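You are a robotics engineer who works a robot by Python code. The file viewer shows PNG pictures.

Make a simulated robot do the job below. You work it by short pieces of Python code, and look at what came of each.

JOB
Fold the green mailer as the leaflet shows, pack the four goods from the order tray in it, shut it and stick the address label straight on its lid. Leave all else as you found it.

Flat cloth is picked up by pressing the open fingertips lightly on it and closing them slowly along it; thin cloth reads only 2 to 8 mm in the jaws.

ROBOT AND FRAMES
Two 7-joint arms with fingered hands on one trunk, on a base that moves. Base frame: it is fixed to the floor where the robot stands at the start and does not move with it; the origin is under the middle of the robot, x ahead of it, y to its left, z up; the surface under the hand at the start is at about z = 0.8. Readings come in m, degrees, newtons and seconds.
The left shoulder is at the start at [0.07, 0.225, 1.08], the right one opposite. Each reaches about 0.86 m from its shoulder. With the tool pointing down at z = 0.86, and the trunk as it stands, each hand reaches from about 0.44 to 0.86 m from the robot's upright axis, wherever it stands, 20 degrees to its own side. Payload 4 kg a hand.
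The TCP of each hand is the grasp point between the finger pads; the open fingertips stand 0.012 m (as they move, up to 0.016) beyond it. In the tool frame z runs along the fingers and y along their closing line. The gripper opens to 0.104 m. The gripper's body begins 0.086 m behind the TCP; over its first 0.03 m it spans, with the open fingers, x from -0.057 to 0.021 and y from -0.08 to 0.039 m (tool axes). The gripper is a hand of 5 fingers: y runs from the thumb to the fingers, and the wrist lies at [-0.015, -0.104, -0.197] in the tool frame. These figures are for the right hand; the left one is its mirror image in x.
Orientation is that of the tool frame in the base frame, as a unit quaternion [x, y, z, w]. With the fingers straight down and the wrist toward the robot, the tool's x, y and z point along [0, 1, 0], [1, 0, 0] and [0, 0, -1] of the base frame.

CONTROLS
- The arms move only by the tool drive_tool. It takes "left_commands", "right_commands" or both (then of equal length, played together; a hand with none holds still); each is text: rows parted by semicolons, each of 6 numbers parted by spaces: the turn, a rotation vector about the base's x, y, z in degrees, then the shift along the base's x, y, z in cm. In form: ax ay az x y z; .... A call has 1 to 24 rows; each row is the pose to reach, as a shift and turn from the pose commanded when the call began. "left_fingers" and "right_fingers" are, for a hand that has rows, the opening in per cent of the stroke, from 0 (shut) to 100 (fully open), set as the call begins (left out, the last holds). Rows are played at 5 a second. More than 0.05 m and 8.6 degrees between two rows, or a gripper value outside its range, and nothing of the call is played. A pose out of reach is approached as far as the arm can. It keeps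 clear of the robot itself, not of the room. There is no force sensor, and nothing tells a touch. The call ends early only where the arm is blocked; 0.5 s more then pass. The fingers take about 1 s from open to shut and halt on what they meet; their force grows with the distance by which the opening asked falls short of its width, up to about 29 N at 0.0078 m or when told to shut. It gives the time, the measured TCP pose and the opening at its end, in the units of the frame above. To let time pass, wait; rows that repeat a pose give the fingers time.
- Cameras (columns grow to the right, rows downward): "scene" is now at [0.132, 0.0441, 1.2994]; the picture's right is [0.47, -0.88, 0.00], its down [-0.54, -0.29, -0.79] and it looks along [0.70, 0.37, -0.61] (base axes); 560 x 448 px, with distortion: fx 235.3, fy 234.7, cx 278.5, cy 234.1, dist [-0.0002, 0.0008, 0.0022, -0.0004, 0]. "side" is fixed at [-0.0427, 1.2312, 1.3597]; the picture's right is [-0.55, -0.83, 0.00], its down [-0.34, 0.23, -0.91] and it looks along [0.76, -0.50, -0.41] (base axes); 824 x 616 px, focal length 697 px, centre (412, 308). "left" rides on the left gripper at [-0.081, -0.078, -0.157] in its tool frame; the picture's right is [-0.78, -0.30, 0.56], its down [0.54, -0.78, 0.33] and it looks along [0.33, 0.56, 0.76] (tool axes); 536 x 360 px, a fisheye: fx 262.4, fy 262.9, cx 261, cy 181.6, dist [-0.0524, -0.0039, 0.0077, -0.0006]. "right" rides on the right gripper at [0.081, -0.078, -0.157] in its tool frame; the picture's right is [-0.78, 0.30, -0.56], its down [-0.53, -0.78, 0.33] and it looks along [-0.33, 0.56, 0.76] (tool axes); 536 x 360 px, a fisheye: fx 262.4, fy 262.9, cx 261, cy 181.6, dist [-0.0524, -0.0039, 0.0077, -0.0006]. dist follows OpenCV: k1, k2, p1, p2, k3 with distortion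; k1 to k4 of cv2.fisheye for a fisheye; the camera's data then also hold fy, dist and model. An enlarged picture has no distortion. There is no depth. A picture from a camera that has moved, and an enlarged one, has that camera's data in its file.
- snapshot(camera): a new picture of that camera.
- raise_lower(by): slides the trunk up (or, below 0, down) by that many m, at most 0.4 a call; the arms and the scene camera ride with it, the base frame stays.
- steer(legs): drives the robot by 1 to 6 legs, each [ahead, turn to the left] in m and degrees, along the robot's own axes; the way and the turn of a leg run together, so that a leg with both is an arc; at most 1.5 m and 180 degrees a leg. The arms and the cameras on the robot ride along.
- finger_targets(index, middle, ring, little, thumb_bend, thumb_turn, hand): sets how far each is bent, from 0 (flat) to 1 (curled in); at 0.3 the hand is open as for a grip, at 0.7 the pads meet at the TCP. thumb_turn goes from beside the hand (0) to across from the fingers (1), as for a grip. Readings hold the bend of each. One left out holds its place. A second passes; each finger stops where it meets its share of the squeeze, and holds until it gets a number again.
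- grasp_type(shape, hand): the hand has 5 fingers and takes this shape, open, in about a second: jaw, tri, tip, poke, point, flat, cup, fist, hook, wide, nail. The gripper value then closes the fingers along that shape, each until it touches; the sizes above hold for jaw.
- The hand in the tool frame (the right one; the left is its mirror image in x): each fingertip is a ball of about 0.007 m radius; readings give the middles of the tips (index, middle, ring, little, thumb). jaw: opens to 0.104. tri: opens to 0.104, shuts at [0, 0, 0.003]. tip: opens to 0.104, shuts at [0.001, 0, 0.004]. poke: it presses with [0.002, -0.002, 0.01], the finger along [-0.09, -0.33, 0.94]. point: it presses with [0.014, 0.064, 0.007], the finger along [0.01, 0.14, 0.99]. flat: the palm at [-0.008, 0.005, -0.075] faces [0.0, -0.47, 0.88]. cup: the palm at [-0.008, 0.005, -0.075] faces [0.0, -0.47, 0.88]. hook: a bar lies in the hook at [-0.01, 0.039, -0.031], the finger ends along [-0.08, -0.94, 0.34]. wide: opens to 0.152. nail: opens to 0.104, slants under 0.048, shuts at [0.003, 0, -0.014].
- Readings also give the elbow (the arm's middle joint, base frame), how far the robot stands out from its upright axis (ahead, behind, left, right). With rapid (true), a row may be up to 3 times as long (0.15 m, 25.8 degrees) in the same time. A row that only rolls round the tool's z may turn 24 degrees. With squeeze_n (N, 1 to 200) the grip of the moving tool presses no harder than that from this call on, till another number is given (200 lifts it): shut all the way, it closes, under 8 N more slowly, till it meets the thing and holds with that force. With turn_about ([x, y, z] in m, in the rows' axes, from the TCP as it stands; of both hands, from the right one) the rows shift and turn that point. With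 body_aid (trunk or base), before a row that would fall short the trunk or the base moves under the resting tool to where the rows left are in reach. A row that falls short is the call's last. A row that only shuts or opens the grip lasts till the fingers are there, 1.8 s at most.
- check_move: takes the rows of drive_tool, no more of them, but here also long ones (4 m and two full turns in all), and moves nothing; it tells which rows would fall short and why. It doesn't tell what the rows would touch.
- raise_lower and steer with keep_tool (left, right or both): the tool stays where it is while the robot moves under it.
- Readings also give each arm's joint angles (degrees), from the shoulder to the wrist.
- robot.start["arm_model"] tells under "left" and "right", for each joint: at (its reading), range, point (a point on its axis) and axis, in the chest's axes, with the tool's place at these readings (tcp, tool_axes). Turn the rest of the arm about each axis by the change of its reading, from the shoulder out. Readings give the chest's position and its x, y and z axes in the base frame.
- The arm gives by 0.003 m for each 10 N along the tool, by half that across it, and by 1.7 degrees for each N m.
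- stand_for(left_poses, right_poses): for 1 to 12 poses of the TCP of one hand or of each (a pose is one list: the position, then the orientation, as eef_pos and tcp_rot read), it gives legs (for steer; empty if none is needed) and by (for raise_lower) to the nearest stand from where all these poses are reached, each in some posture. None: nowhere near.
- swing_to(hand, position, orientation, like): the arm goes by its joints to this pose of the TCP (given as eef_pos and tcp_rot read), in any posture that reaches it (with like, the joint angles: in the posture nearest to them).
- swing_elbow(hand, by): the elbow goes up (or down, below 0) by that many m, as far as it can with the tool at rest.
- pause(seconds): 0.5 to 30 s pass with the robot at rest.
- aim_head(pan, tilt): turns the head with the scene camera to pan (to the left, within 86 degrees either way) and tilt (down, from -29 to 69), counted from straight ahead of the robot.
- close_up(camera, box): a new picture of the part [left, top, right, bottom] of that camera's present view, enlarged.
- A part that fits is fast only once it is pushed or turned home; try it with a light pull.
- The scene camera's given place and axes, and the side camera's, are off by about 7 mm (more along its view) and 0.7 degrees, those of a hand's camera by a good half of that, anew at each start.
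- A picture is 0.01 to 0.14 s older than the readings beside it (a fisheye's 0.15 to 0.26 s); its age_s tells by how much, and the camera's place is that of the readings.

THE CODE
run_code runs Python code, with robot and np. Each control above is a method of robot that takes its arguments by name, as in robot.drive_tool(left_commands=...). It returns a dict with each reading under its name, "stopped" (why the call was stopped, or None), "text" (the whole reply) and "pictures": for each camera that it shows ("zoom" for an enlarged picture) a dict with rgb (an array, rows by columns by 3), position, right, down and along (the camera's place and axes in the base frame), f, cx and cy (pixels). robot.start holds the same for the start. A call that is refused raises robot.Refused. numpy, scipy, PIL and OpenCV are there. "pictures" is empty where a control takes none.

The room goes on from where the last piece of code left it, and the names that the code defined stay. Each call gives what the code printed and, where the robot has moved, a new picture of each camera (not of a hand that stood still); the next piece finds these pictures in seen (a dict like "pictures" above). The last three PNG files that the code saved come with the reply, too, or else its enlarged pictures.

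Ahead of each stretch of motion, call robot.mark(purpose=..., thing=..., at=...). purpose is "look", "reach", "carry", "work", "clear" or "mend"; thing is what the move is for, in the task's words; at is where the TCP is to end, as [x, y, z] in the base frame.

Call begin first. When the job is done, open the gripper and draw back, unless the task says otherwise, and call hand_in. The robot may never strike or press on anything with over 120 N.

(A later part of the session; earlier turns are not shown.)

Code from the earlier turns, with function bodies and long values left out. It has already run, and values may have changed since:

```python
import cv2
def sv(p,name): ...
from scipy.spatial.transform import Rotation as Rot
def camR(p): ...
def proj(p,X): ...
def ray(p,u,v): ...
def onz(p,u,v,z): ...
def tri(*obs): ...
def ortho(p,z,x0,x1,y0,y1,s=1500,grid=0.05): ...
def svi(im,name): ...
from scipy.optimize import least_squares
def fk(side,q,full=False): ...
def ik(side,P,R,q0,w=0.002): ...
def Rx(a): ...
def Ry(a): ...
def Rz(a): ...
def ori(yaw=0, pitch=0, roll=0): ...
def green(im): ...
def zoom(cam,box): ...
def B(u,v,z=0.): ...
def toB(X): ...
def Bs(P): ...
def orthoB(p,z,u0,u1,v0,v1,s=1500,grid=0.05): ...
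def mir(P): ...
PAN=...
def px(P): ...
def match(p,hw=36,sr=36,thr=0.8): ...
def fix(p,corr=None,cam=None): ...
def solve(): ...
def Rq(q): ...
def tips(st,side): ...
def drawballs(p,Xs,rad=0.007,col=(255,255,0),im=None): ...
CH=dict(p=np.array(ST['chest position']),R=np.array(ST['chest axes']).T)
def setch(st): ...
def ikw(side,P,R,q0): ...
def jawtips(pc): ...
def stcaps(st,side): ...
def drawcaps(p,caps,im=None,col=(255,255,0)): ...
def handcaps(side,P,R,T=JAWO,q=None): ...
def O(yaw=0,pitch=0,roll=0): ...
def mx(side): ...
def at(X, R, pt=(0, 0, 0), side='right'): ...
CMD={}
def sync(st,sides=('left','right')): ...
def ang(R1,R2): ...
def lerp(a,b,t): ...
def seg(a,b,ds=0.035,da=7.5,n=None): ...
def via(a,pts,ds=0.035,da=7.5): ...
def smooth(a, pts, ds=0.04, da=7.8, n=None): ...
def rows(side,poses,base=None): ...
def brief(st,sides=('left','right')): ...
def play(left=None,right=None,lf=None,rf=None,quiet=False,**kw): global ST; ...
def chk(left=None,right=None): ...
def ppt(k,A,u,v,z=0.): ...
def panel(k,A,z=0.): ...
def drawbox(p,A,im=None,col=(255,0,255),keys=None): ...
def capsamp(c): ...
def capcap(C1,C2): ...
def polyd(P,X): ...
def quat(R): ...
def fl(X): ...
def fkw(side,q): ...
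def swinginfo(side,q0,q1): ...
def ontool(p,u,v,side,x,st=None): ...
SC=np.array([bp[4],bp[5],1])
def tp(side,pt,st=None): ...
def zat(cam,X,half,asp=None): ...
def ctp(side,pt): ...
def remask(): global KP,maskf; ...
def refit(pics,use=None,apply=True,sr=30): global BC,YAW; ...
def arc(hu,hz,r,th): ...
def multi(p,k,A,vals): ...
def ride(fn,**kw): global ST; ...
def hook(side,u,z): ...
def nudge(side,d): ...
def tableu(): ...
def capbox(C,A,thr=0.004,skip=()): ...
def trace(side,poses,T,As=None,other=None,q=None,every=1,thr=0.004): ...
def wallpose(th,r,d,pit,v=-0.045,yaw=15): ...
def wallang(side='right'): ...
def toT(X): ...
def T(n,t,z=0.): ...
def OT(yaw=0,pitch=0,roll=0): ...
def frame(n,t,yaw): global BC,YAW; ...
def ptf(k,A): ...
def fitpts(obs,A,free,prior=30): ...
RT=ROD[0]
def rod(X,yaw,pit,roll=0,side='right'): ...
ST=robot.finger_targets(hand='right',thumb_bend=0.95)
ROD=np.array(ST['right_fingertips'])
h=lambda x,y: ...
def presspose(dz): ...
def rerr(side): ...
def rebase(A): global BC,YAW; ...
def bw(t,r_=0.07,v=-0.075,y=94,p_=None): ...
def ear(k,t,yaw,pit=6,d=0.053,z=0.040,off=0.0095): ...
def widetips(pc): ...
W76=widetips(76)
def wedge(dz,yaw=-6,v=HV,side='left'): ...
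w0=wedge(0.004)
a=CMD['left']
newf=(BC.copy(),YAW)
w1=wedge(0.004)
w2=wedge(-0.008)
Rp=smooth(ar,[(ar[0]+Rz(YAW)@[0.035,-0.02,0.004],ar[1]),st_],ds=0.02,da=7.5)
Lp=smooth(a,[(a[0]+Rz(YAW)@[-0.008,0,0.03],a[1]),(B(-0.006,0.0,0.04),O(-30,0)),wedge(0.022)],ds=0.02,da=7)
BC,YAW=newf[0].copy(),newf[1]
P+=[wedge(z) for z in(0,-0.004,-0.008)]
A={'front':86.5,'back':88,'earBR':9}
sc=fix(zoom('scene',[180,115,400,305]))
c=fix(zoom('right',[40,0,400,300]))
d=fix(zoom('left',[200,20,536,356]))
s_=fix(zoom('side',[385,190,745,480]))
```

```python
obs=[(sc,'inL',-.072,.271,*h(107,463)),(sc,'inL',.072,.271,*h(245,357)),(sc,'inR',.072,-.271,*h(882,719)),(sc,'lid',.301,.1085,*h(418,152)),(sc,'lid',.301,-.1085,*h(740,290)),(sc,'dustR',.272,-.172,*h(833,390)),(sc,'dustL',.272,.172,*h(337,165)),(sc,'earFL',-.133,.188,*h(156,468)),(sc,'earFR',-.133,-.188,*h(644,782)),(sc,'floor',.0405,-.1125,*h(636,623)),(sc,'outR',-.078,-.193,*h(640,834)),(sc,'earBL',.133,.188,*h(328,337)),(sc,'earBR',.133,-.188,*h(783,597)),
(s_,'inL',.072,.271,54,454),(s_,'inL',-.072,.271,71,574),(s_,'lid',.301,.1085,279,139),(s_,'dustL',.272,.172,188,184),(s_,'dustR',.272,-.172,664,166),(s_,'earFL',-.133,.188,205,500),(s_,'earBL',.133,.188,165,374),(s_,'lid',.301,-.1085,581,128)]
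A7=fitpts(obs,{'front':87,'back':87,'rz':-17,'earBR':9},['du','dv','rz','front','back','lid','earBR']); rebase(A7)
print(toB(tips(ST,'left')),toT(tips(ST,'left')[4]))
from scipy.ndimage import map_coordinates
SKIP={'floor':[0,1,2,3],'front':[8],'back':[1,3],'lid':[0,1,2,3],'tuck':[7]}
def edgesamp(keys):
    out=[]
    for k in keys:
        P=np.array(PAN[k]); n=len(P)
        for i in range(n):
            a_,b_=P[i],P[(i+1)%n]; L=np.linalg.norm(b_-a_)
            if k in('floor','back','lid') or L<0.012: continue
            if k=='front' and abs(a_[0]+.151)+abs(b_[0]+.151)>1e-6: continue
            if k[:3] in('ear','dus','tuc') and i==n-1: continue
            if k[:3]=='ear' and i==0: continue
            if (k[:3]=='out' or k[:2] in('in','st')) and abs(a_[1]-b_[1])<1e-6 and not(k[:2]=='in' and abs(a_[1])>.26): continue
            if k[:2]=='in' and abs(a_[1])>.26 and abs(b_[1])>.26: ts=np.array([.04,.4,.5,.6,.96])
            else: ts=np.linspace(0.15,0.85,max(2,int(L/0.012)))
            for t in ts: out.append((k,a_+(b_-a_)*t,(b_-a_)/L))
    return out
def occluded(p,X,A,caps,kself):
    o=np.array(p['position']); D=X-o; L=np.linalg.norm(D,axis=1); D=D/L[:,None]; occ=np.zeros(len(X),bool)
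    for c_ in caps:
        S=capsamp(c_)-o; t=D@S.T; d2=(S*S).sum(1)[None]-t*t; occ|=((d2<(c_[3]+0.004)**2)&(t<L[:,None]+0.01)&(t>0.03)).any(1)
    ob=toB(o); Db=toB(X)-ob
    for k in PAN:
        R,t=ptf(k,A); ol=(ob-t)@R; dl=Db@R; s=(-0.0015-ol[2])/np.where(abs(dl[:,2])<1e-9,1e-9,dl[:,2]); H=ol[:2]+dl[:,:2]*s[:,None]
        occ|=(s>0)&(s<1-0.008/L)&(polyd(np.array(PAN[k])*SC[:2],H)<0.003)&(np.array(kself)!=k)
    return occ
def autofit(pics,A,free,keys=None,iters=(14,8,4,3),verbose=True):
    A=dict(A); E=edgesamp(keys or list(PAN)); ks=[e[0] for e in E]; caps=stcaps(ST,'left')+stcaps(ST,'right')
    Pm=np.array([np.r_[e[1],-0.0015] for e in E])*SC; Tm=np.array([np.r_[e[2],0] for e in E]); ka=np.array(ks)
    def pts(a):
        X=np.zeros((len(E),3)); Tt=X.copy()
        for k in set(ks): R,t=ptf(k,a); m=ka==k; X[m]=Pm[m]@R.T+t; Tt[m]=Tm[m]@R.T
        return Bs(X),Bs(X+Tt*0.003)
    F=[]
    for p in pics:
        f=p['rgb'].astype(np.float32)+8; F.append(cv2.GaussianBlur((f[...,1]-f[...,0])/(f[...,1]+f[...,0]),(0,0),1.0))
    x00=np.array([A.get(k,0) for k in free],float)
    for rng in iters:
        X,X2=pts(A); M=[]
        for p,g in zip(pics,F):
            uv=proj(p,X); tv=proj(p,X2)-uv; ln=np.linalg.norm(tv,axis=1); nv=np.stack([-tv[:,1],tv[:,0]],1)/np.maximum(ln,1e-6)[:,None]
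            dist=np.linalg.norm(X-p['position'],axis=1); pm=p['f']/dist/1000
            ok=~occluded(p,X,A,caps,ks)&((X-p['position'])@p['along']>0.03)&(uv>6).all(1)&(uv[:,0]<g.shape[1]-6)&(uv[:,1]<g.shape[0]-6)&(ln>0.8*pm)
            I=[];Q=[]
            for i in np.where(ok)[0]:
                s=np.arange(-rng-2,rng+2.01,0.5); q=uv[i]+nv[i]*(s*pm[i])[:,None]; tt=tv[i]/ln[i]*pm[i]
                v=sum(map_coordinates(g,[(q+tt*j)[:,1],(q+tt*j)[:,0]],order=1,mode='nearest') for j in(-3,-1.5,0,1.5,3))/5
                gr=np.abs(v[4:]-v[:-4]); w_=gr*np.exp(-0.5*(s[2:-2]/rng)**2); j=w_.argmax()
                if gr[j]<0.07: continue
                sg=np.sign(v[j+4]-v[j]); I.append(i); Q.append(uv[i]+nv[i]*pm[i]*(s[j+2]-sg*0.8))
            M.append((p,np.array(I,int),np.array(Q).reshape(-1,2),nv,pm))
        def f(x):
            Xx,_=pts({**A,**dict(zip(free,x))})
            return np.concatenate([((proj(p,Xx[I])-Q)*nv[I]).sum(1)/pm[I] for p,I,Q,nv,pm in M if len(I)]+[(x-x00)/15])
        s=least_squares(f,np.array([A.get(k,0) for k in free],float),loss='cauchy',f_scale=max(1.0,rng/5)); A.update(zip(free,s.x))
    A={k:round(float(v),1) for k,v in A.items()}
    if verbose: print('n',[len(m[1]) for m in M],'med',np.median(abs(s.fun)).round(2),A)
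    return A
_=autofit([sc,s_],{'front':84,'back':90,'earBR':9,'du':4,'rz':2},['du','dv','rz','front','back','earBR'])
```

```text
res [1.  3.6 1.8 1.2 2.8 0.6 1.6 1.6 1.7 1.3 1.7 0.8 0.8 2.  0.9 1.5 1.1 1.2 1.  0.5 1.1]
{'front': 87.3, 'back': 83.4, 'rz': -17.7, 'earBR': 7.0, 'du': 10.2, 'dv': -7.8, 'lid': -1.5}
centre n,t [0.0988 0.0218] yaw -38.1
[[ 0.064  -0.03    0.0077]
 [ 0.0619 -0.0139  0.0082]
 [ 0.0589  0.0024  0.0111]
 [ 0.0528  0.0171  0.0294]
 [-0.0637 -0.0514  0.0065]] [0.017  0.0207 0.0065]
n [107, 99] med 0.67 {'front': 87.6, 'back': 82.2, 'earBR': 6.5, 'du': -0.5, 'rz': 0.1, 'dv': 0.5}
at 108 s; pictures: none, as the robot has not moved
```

```python
def rebalance(side,dz=0.0,extra=0.0):
    P,R=CMD[side]; Ra=Rq(ST[side+'_tcp_rot']); rv=Rot.from_matrix(Ra@R.T).as_rotvec(); ax=R[:,0]*(1)
    rv=ax*(rv@ax); R2=Rot.from_rotvec(rv-ax*np.radians(extra)*np.sign(np.cross(R[:,1],[0,0,-1.])@ax)).as_matrix()@R
    return (P+[0,0,dz],R2)
hb=rebalance('left',-0.0025,0.3); print(np.degrees(Rz(-YAW)@Rot.from_matrix(hb[1]@CMD['left'][1].T).as_rotvec()))
def ear(k,t,yaw,pit=6,d=0.056,z=0.038,off=0.0095,wall=88):
    s=1 if k[-1]=='L' else -1; fb=1 if k[3]=='B' else -1
    X=ppt(k,{'front':wall,'back':wall,k:t},fb*(0.077+z+0.0015),s*(0.116+d),-0.0015-off)
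    return rod(X,yaw,pit,side='left' if s==1 else 'right')
yB=lambda t:np.interp(t,[-8,40,90,134],[100,95,74,58])
P=via(CMD['right'],[ear('earBR',-12,100,wall=84),ear('earBR',3,100,wall=84)],ds=0.02,da=6)+[ear('earBR',t,yB(t),wall=86) for t in(14,26,38,50)]
robot.mark(purpose='work',thing='back right ear of the green mailer',at=fl(P[-1][0]))
play([hb],P); print(rerr('left'),rerr('right'),ST['right_fingertips'][0])
def look(A,free,show=True,extra=()):
    X=B(0.0,0,0.09); sc=zat('scene',X,95); s_=zat('side',X,150); pics=[sc,s_]+list(extra)
    A=autofit(pics,A,free)
    if show:
        svi(cv2.resize(drawbox(sc,A),None,fx=1.5,fy=1.5,interpolation=cv2.INTER_CUBIC),'a.png'); svi(drawbox(s_,A),'b.png')
    return A
A=look({'front':87.5,'back':86,'earBR':42},['du','dv','rz','front','back','earBR'])
```

```text
[ 0.3165 -1.5284  0.    ]
left B [ 0.0016 -0.038   0.0063] err mm [ 0.6 -1.4  7.9] ang 0.2 w 0.1138 q [ 51  24 -72  98  28 -66  47] bend [0.27, 0.27, 0.26, 0.24, 0.14, 0.97]
right B [ 0.0558 -0.2518  0.0056] err mm [-0.5 -0.3  0.2] ang 0.3 w 0.0529 q [ 26  60 -47 113  71 -44 -18] bend [0.0, 0.95, 0.95, 0.95, 0.98, 0.91]
[-0.07 -0.11 -0.12] [0.23 0.08 0.22] [0.0123, 0.0985, -0.0286]
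n [102, 75] med 0.36 {'front': 87.8, 'back': 81.6, 'earBR': 54.6, 'du': -0.8, 'dv': 0.6, 'rz': 0.0}
at 111 s; pictures: scene, right, side, a.png, b.png
```

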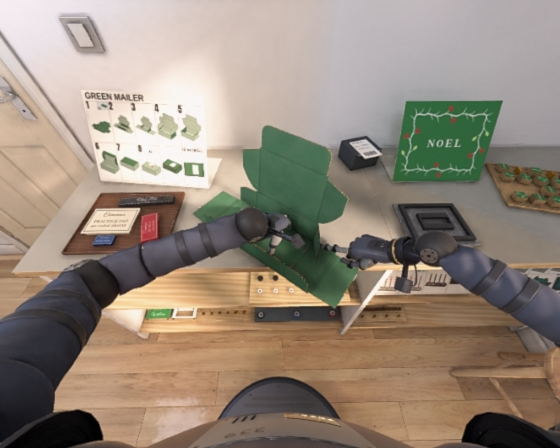

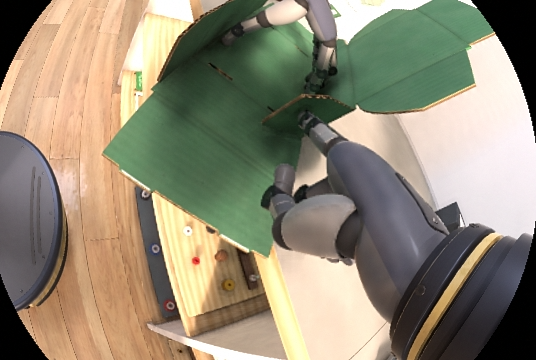

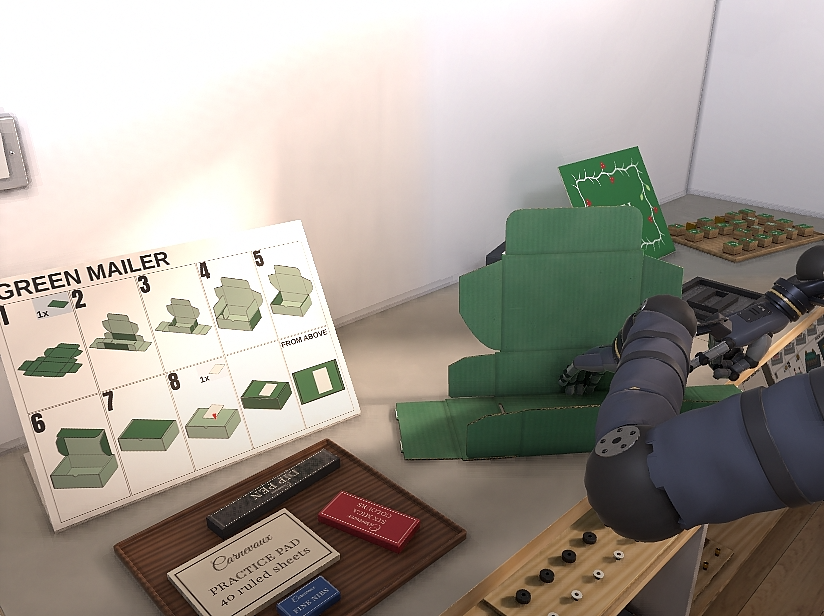

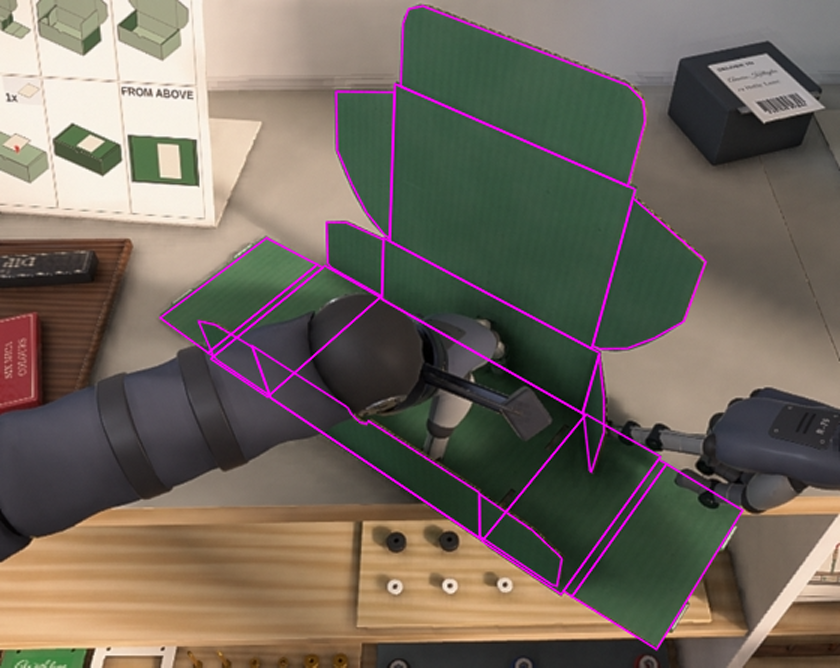

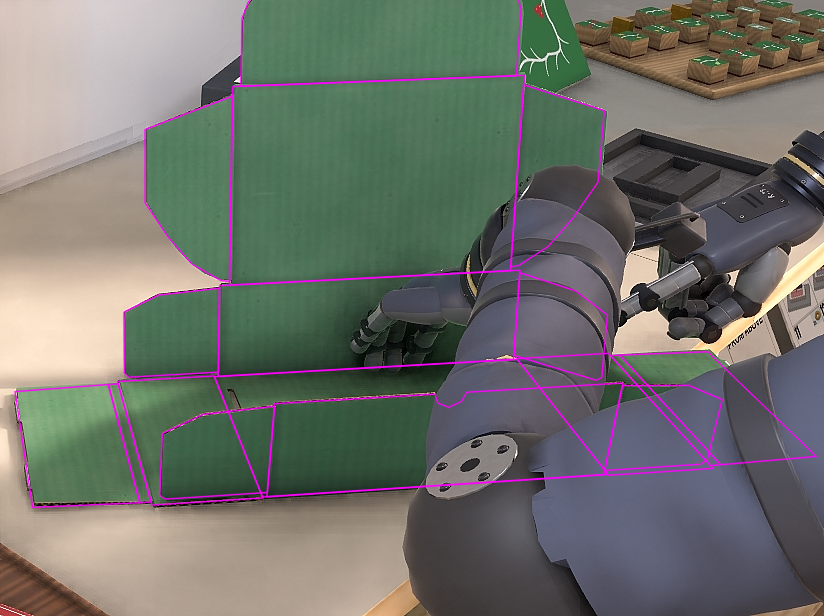

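```python
CL=stcaps(ST,'left'); ts=[66,80,94,107,118,127,132]
P=[ear('earBR',t,yB(t),wall=82) for t in ts]
trace('right',P,ROD,[{**A,'earBR':t} for t in ts],CL,every=3)
play(right=via(CMD['right'],P,ds=0.03,da=8)); print(rerr('right'),ST['right_fingertips'][0])
X=B(0.04,-0.1,0.04); A=look({**A,'earBR':128},['du','dv','rz','front','back','earBR'],extra=[zat('left',X,90),zat('right',X,100)])
```

```text
0 [ 22  58 -44 118  56 -47  -1]  (0.091, 'f0b', 'f0a') {'earBR': ('f0b', 0.8)}
3 [ 17  43 -42 124  27 -63  25]  (0.055, 'f0b', 'f0a') {'earBR': ('f0b', 0.4)}
6 [ 18  34 -43 123  16 -71  34]  (0.034, 'f0b', 'f0a') {'earBR': ('f0b', 0.1)}
right B [-0.0024 -0.1706  0.0087] err mm [ 0.7  0.5 -0.6] ang 0.1 w 0.0508 q [ 20  37 -46 123  16 -70  36] bend [0.0, 0.95, 0.95, 0.95, 0.98, 0.91]
[ 0.05 -0.02  0.14] [0.0059, 0.0965, -0.026]
n [86, 77, 9, 7] med 0.63 {'front': 87.2, 'back': 72.9, 'earBR': 135.9, 'du': 0.0, 'dv': 0.5, 'rz': 0.0}
at 114 s; pictures: scene, right, side, a.png, b.png
```

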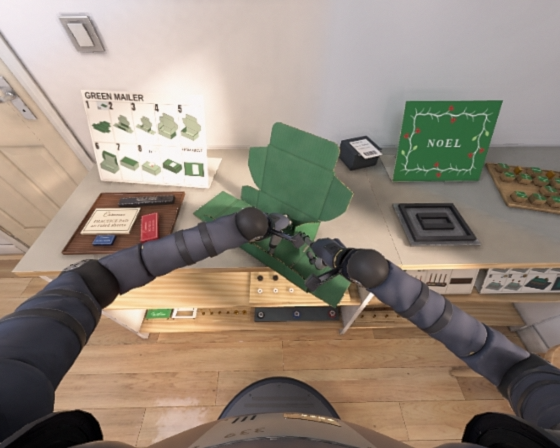

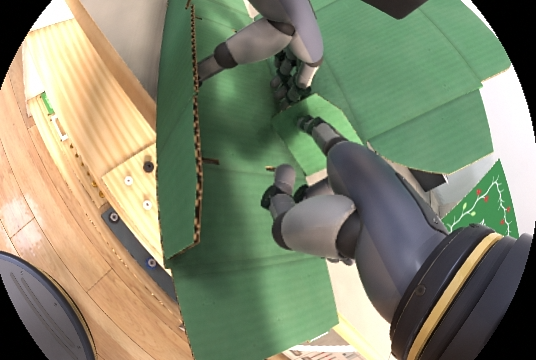

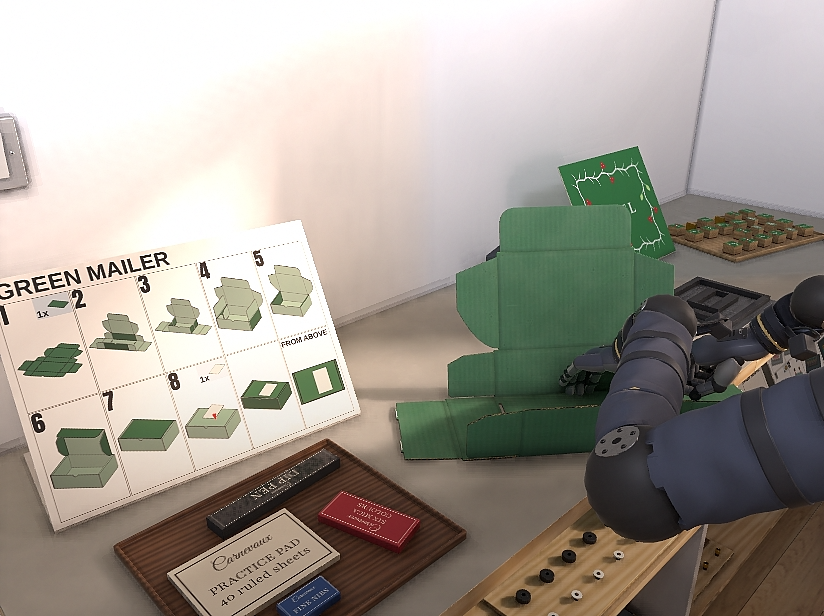

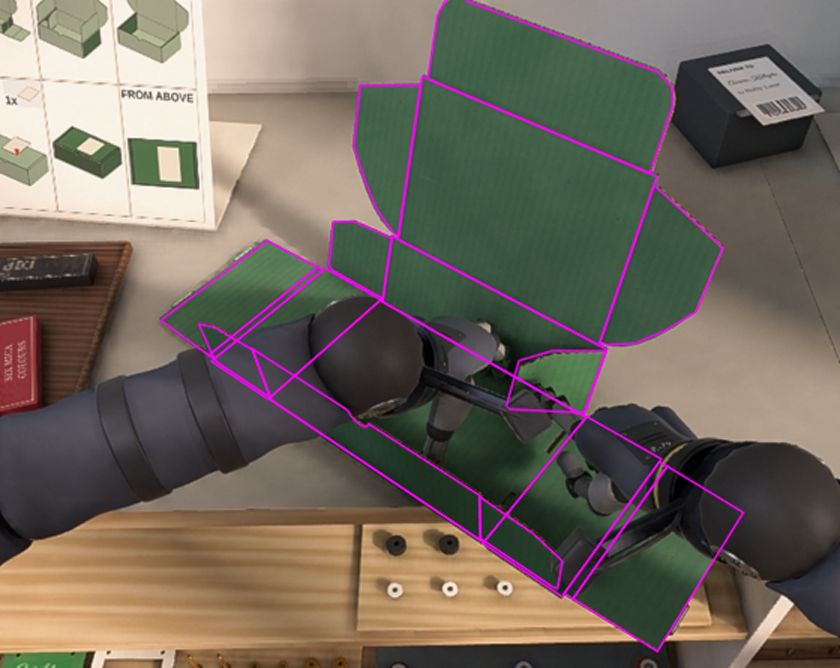

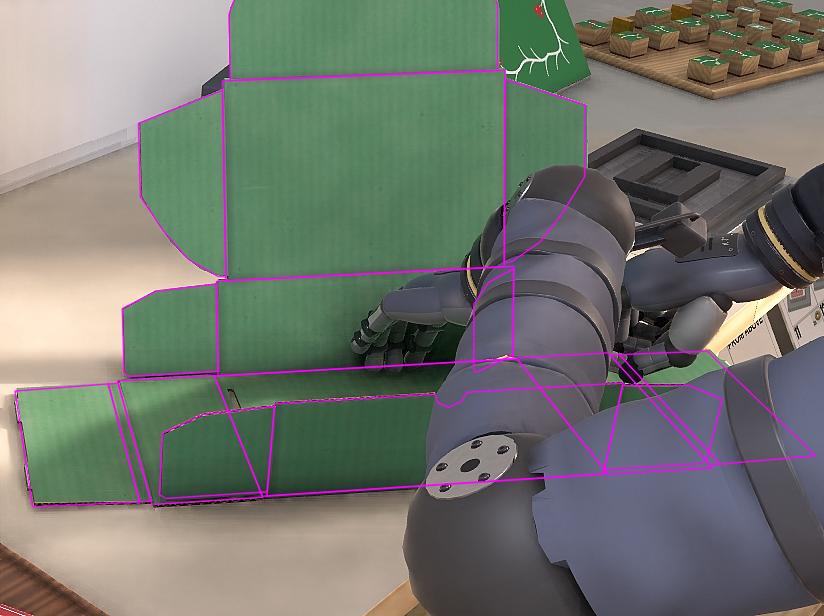

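```python
P=[ear('earBR',t,yB(t),wall=w_) for t,w_ in((122,82),(108,82),(94,83),(82,84))]+[rod((0.0,-0.165,0.045),78,8)]
robot.mark(purpose='clear',thing='back right ear of the green mailer',at=fl(P[-1][0]))
play(right=via(CMD['right'],P,ds=0.03,da=8))
X=B(0.04,-0.1,0.04); A=look({**A,'earBR':90,'back':80},['du','dv','rz','front','back','earBR'],extra=[zat('left',X,90),zat('right',X,100)])
```

```text
right B [-0.0078 -0.2581  0.0078] err mm [-0.9 -0.8  0.7] ang 0.2 w 0.0518 q [ 13  61 -44 129  38 -45  19] bend [0.0, 0.95, 0.95, 0.95, 0.98, 0.91]
n [101, 76, 16, 63] med 0.72 {'front': 88.5, 'back': 75.8, 'earBR': 86.1, 'du': 0.0, 'dv': 0.5, 'rz': 0.2}
at 115 s; pictures: scene, right, side, a.png, b.png
```

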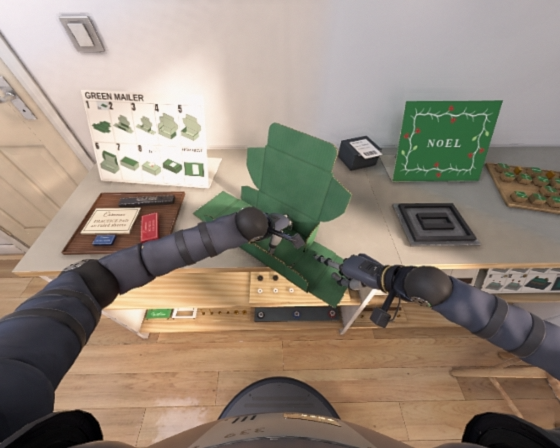

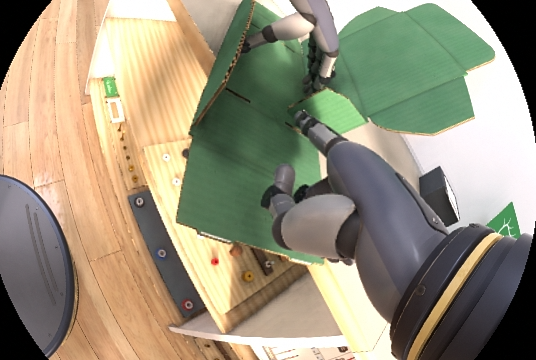

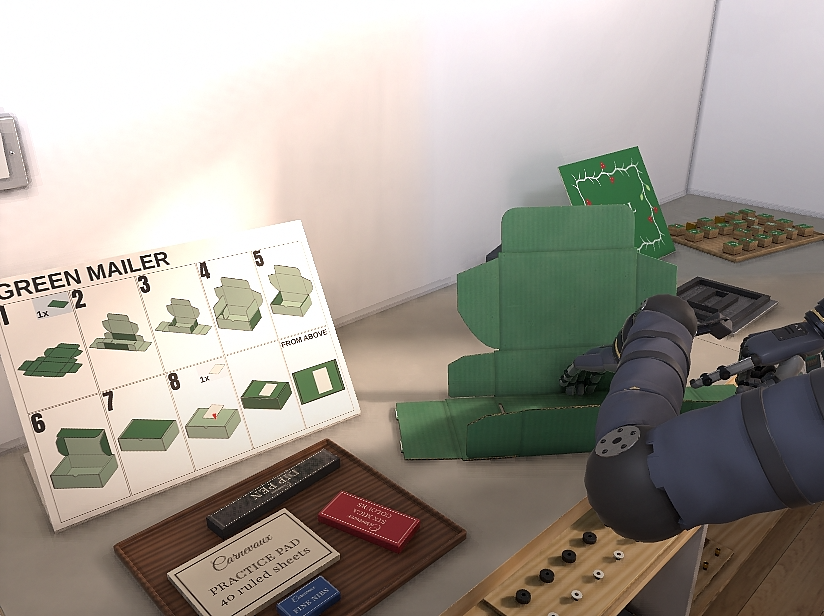

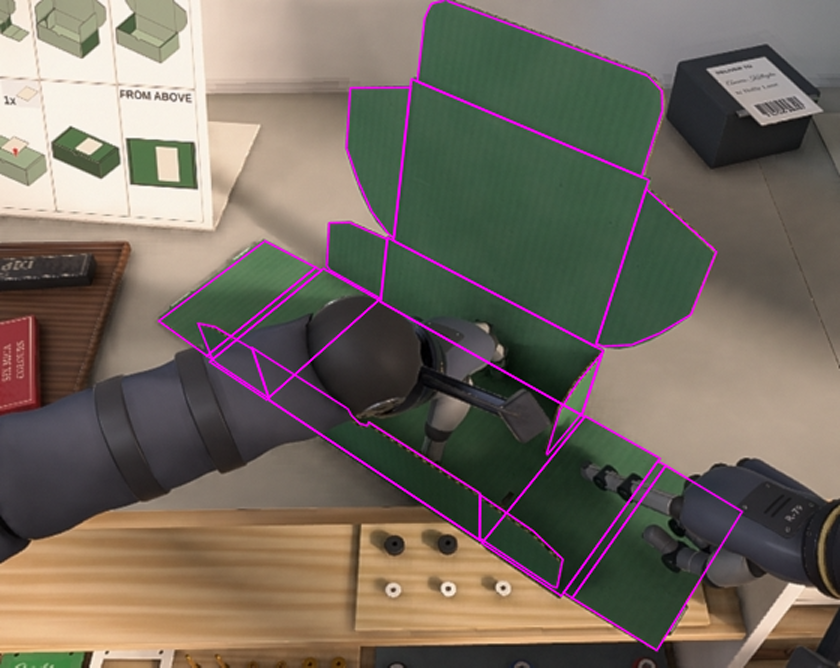

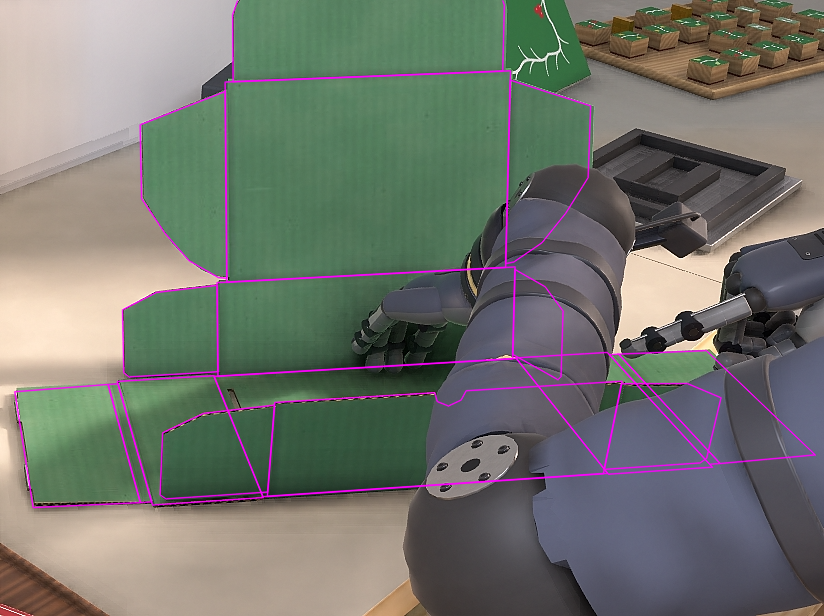

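```python
yF=lambda t:np.interp(t,[-10,20,60,134],[92,92,90,100])
tf=[-12,4,20,36,52,68,84,100,114,125,132]
wF=lambda t:np.interp(t,[0,60,100,132],[88,90,86,80])
Ef=[ear('earFR',t,yF(t),pit=0,z=0.029,wall=wF(t)) for t in tf]
for dz in(0,0.07):
    CH['p']=CH['p']+[0,0,dz]; print('dz',dz)
    trace('right',Ef,ROD,[{**A,'front':wF(t),'earFR':max(t,0)} for t in tf],CL,every=2,thr=0.006)
    CH['p']=CH['p']-[0,0,dz]
```

```text
dz 0
0 [ 18  57 -52 134  42 -57  10]  (0.096, 'f0a', 'cam') {}
2 [ 20  59 -50 131  49 -53   5]  (0.094, 'f0a', 'cam') {'earFR': ('f0b', 0.7)}
4 [ 23  57 -50 126  51 -54   3]  (0.091, 'f0b', 'tha') {'earFR': ('f0b', 0.6)}
6 [ 29  53 -51 120  57 -56  -4]  (0.07, 'f0b', 'tha') {'earFR': ('f0b', 0.5)}
8 [ 33  47 -52 114  60 -59  -9]  (0.044, 'f0b', 'tha') {'earFR': ('f0b', 0.2)}
10 [ 36  44 -54 112  61 -60 -11]  (0.027, 'f0b', 'thb') {'earFR': ('f0b', 0.1)}
dz 0.07
0 [ 13  54 -56 124  36 -47   6]  (0.096, 'f0a', 'cam') {}
2 [ 16  56 -55 121  43 -45   1]  (0.094, 'f0a', 'cam') {'earFR': ('f0b', 0.7)}
4 [ 19  54 -55 117  46 -45   0]  (0.091, 'f0b', 'tha') {'earFR': ('f0b', 0.6)}
6 [ 25  50 -56 111  53 -47  -7]  (0.07, 'f0b', 'tha') {'earFR': ('f0b', 0.5)}
8 [ 30  45 -58 106  57 -50 -13]  (0.044, 'f0b', 'tha') {'earFR': ('f0b', 0.2)}
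10 [ 32  43 -59 104  58 -51 -15]  (0.027, 'f0b', 'thb') {'earFR': ('f0b', 0.1)}
at 115 s; pictures: none, as the robot has not moved
```

```python
P=smooth(CMD['right'],[rod((-0.045,-0.212,0.04),88,2),rod((-0.108,-0.215,0.031),92,0),Ef[0]],ds=0.025)
trace('right',P,ROD,A,CL,thr=0.006)
robot.mark(purpose='work',thing='front right ear of the green mailer',at=fl(Ef[-1][0]))
play(right=P+Ef[1:5]); print(rerr('right'),ST['right_fingertips'][0])
X=B(-0.05,-0.14,0.04); A=look({**A,'earFR':50,'front':90},['du','dv','rz','front','back','earFR'],extra=[zat('left',X,110),zat('right',X,100)])
```

```text
0 [ 13  65 -45 131  42 -44  14]  (0.102, 'f0a', 'cam') {}
1 [ 13  69 -46 133  46 -43  10]  (0.107, 'f0a', 'cam') {}
2 [ 13  70 -48 136  46 -45   9]  (0.112, 'f0a', 'cam') {}
3 [ 12  68 -49 138  43 -48  10]  (0.116, 'f0a', 'cam') {}
4 [ 14  62 -50 137  41 -53  10]  (0.107, 'f0a', 'cam') {}
5 [ 18  57 -51 134  42 -57  10]  (0.096, 'f0a', 'cam') {}
right B [-0.0241 -0.253   0.0038] err mm [ 1.2  0.4 -0.3] ang 0.4 w 0.0531 q [ 23  57 -50 126  52 -55   2] bend [0.0, 0.95, 0.95, 0.95, 0.98, 0.91]
[-0.11 -0.03  0.42] [0.0091, 0.1003, -0.0297]
n [99, 77, 24, 54] med 0.75 {'front': 87.2, 'back': 75.9, 'earBR': 86.1, 'du': 0.2, 'dv': 0.7, 'rz': 0.1, 'earFR': 50.7}
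at 118 s; pictures: scene, right, side, a.png, b.png
```

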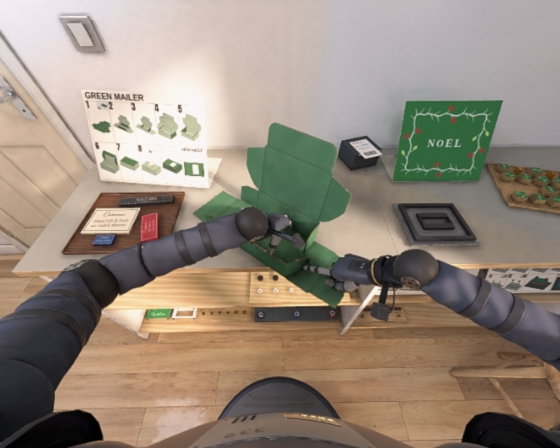

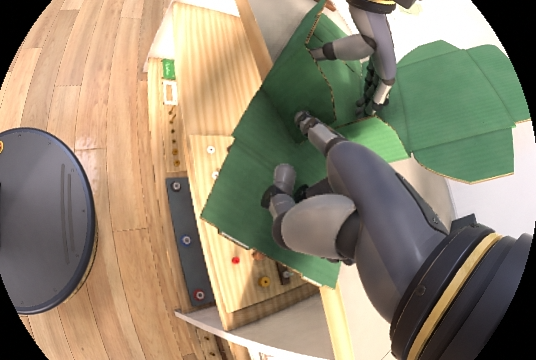

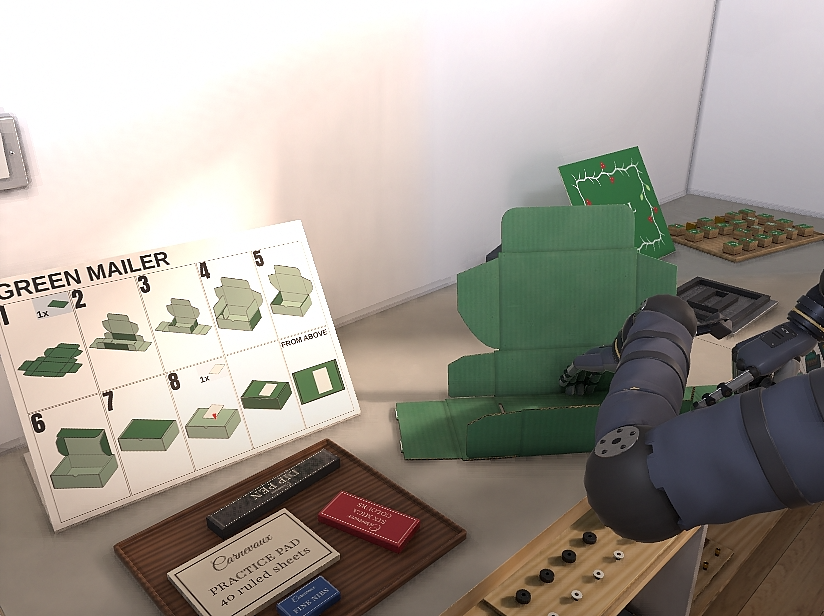

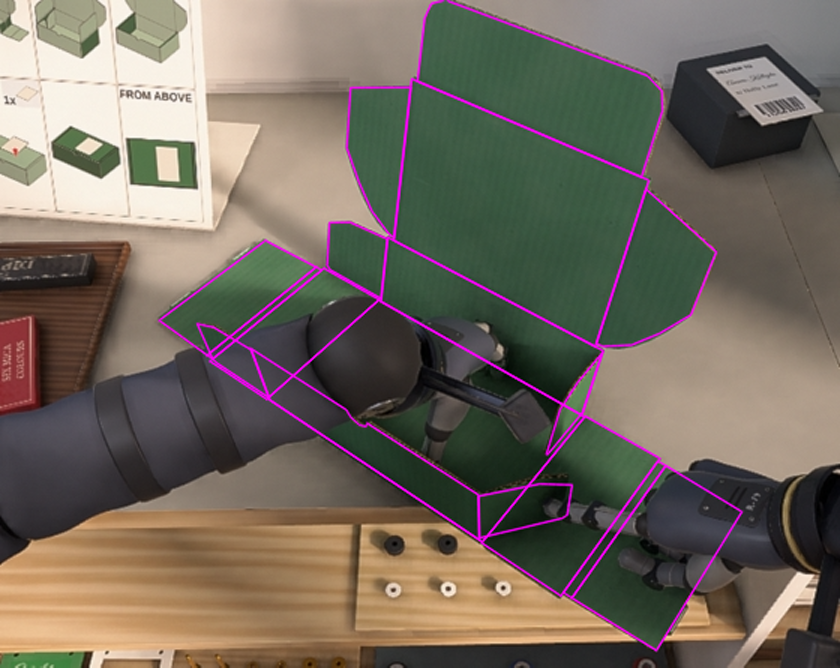

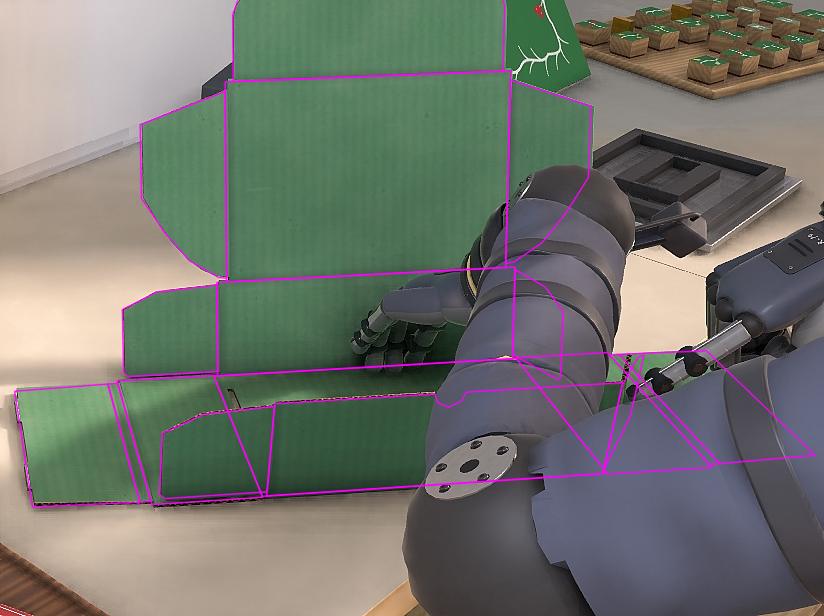

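```python
import inspect
print(A, BC, YAW)
print(len(Ef), tf, yF, wF, yB)
print(brief(ST) if False else '')
print([k for k in ST.keys()])
```

```text
{'front': 87.2, 'back': 75.9, 'earBR': 86.1, 'du': 0.2, 'dv': 0.7, 'rz': 0.1, 'earFR': 50.7} [0.5381 0.5381] -28.0
11 [-12, 4, 20, 36, 52, 68, 84, 100, 114, 125, 132] <function <lambda> at 0x7fd53d039a80> <function <lambda> at 0x7fd53d03b060> <function <lambda> at 0x7fd53d045ee0>

['stopped', 'text', 'clock', 'left_eef_pos', 'left_tcp_rot', 'left_width', 'left_shape', 'left_bend', 'left_fingertips', 'left_joint angles', 'left_elbow', 'right_eef_pos', 'right_tcp_rot', 'right_width', 'right_shape', 'right_bend', 'right_fingertips', 'right_joint angles', 'right_elbow', "right joints allow a turn about the tool's z of", 'trunk travel left (down, up)', 'robot x, y, heading', 'stands out', 'chest position', 'chest axes', 'head pan, tilt', 'pictures']
at 118 s; pictures: none, as the robot has not moved
```

```python
print([ (t,yF(t),wF(t)) for t in tf])
for p in Ef[4:]: print(toB(p[0]).round(3))
robot.mark(purpose='work',thing='front-right ear of the mailer',at=list(map(float,Ef[-1][0])))
play(right=Ef[5:])
print(rerr('right'),rerr('left'), toB(np.array(ST['left_eef_pos'])))
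A2=look({**A,'earFR':130},['earFR','front','back','earBR','du','dv','rz'])
```

```text
[(-12, np.float64(92.0), np.float64(88.0)), (4, np.float64(92.0), np.float64(88.13333333333334)), (20, np.float64(92.0), np.float64(88.66666666666667)), (36, np.float64(91.2), np.float64(89.2)), (52, np.float64(90.4), np.float64(89.73333333333333)), (68, np.float64(91.08108108108108), np.float64(89.2)), (84, np.float64(93.24324324324324), np.float64(87.6)), (100, np.float64(95.4054054054054), np.float64(86.0)), (114, np.float64(97.29729729729729), np.float64(83.375)), (125, np.float64(98.78378378378379), np.float64(81.3125)), (132, np.float64(99.72972972972973), np.float64(80.0))]
[-0.025 -0.253  0.004]
[-0.014 -0.241  0.005]
[-0.005 -0.226  0.006]
[-0.001 -0.21   0.008]
[-0.001 -0.195  0.01 ]
[-0.003 -0.184  0.011]
[-0.006 -0.178  0.012]
right B [-0.0058 -0.1769  0.0134] err mm [0.3 1.  1.6] ang 0.3 w 0.0449 q [ 36  44 -53 112  61 -61 -11] bend [0.05, 0.95, 0.95, 0.95, 0.98, 0.91]
[0.18 0.18 0.21] [-0.02 -0.   -0.28] [ 0.0032 -0.0385  0.0059]
n [98, 77] med 0.74 {'front': 83.3, 'back': 75.6, 'earBR': 88.8, 'du': -0.5, 'dv': 0.5, 'rz': 0.1, 'earFR': 129.0}
at 120 s; pictures: scene, right, side, a.png, b.png
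```

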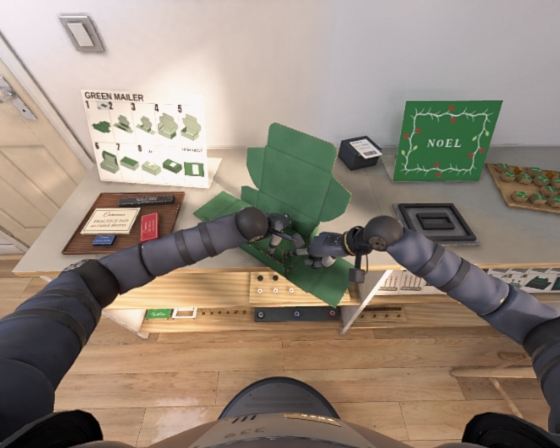

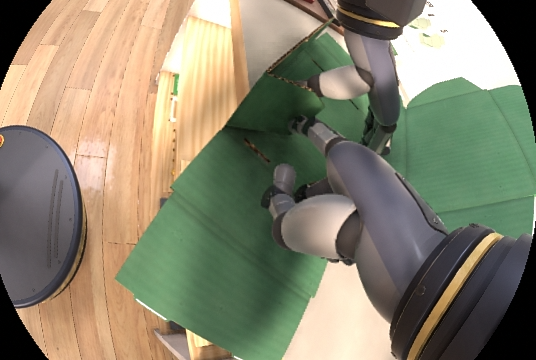

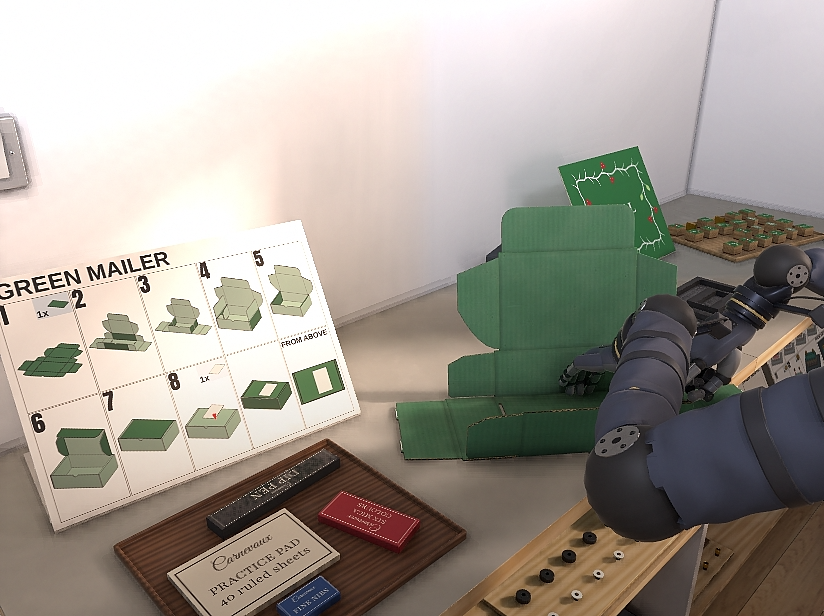

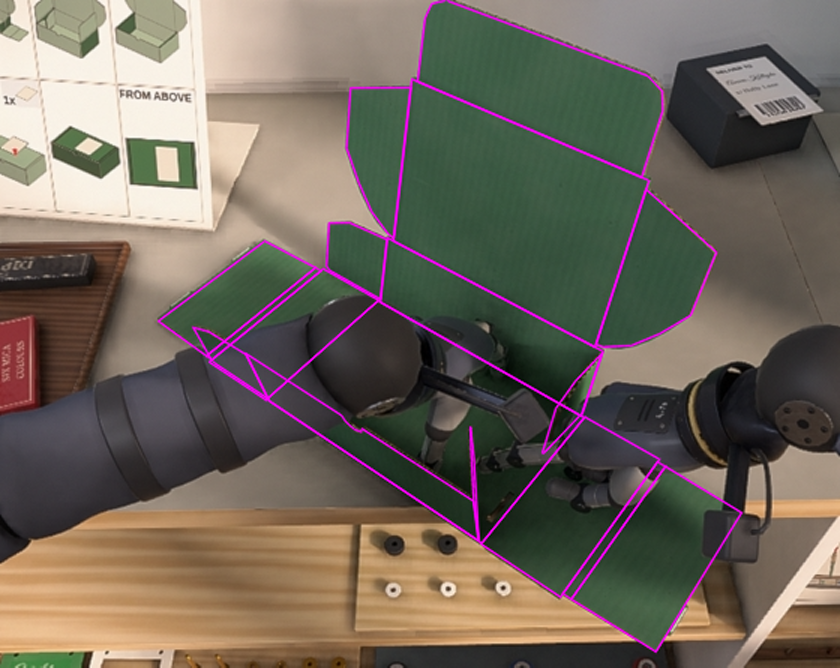

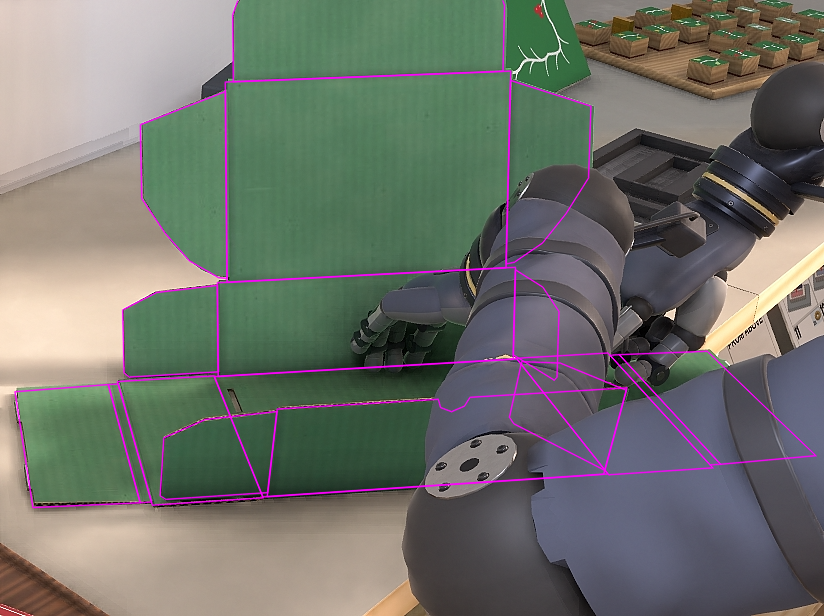

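```python
X=B(-0.05,-0.10,0.04)
p1=zat('scene',X,35); p2=zat('right',X,70)
svi(drawbox(p1,A2,keys=['earFR','front']),'a.png'); svi(drawbox(p2,A2,keys=['earFR','front']),'b.png')
A3=autofit([p1,p2],A2,['earFR','front'],keys=['earFR','front'])
```

```text
n [17, 11] med 0.73 {'front': 80.9, 'back': 75.6, 'earBR': 88.8, 'du': -0.5, 'dv': 0.5, 'rz': 0.1, 'earFR': 134.9}
at 120 s; pictures: a.png, b.png
```

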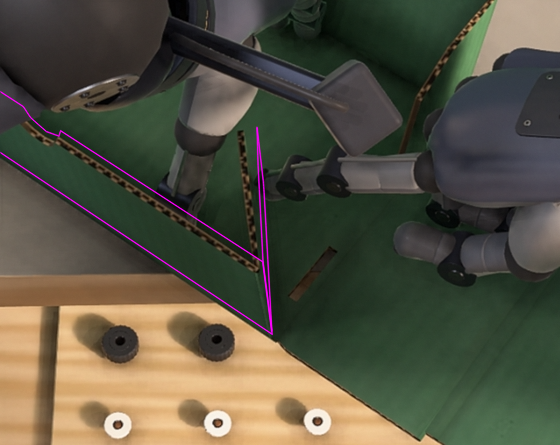

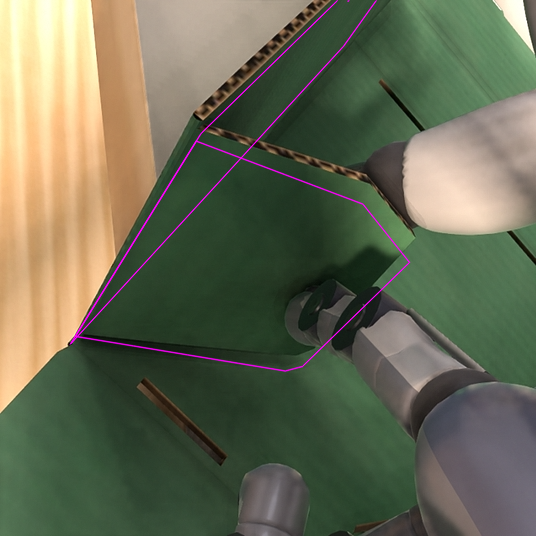

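```python
print(ROD,RT,W76)
for t in (-12,0,30,60,90,120,134): print(t,yB(t))
print(ST['left_joint angles'],ST['right_joint angles'])
print([ (j['range']) for j in robot.start['arm_model']['left']['joints']] if 'joints' in robot.start['arm_model']['left'] else robot.start['arm_model']['left'])
```

```text
[[ 0.0124  0.0961 -0.0248]
 [-0.0086 -0.0121 -0.0487]
 [-0.0239 -0.0142 -0.0543]
 [-0.0423 -0.0158 -0.0584]
 [ 0.0105  0.0328 -0.028 ]] [ 0.0124  0.0961 -0.0248] [[ 0.006   0.0644  0.0007]
 [-0.0111  0.0646  0.0019]
 [-0.028   0.0648 -0.0016]
 [-0.0435  0.0612 -0.0205]
 [ 0.     -0.0656 -0.0003]]
-12 100.0
0 99.16666666666667
30 96.04166666666667
60 86.6
90 74.0
120 63.09090909090909
134 58.0
[51.6, 24.1, -72.5, 97.7, 28.8, -65.8, 46.5] [35.5, 44.0, -53.2, 112.4, 61.0, -60.8, -10.9]
{'at': [-4.22, 69.59, 51.8, 117.81, 80.32, -104.58, 11.62], 'range': [[-66.0, 170.0], [-23.0, 147.0], [-147.0, 147.0], [2.0, 144.0], [-164.0, 164.0], [-115.0, 115.0], [-172.0, 172.0]], 'point': [[0.0698, 0.1548, 0.0001], [0.0698, 0.2248, 0.0001], [0.0673, 0.3176, -0.0343], [0.0748, 0.5396, -0.1008], [0.1407, 0.5394, -0.024], [0.2683, 0.4983, 0.1387], [0.3014, 0.4982, 0.0948]], 'axis': [[0.0, -1.0, -0.0002], [0.9973, 0.0, -0.0734], [0.0256, -0.9373, 0.3476], [0.7411, -0.2156, -0.6358], [-0.6053, 0.195, -0.7717], [-0.1616, -0.9794, -0.1207], [-0.6019, 0.0009, 0.7986]], 'slides': [False, False, False, False, False, False, False], 'tcp': [0.3727, 0.4831, -0.0585], 'tool_axes': [[0.0007, 1.0, -0.0005], [1.0, -0.0007, 0.0001], [0.0001, -0.0005, -1.0]]}
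at 120 s; pictures: none, as the robot has not moved
```

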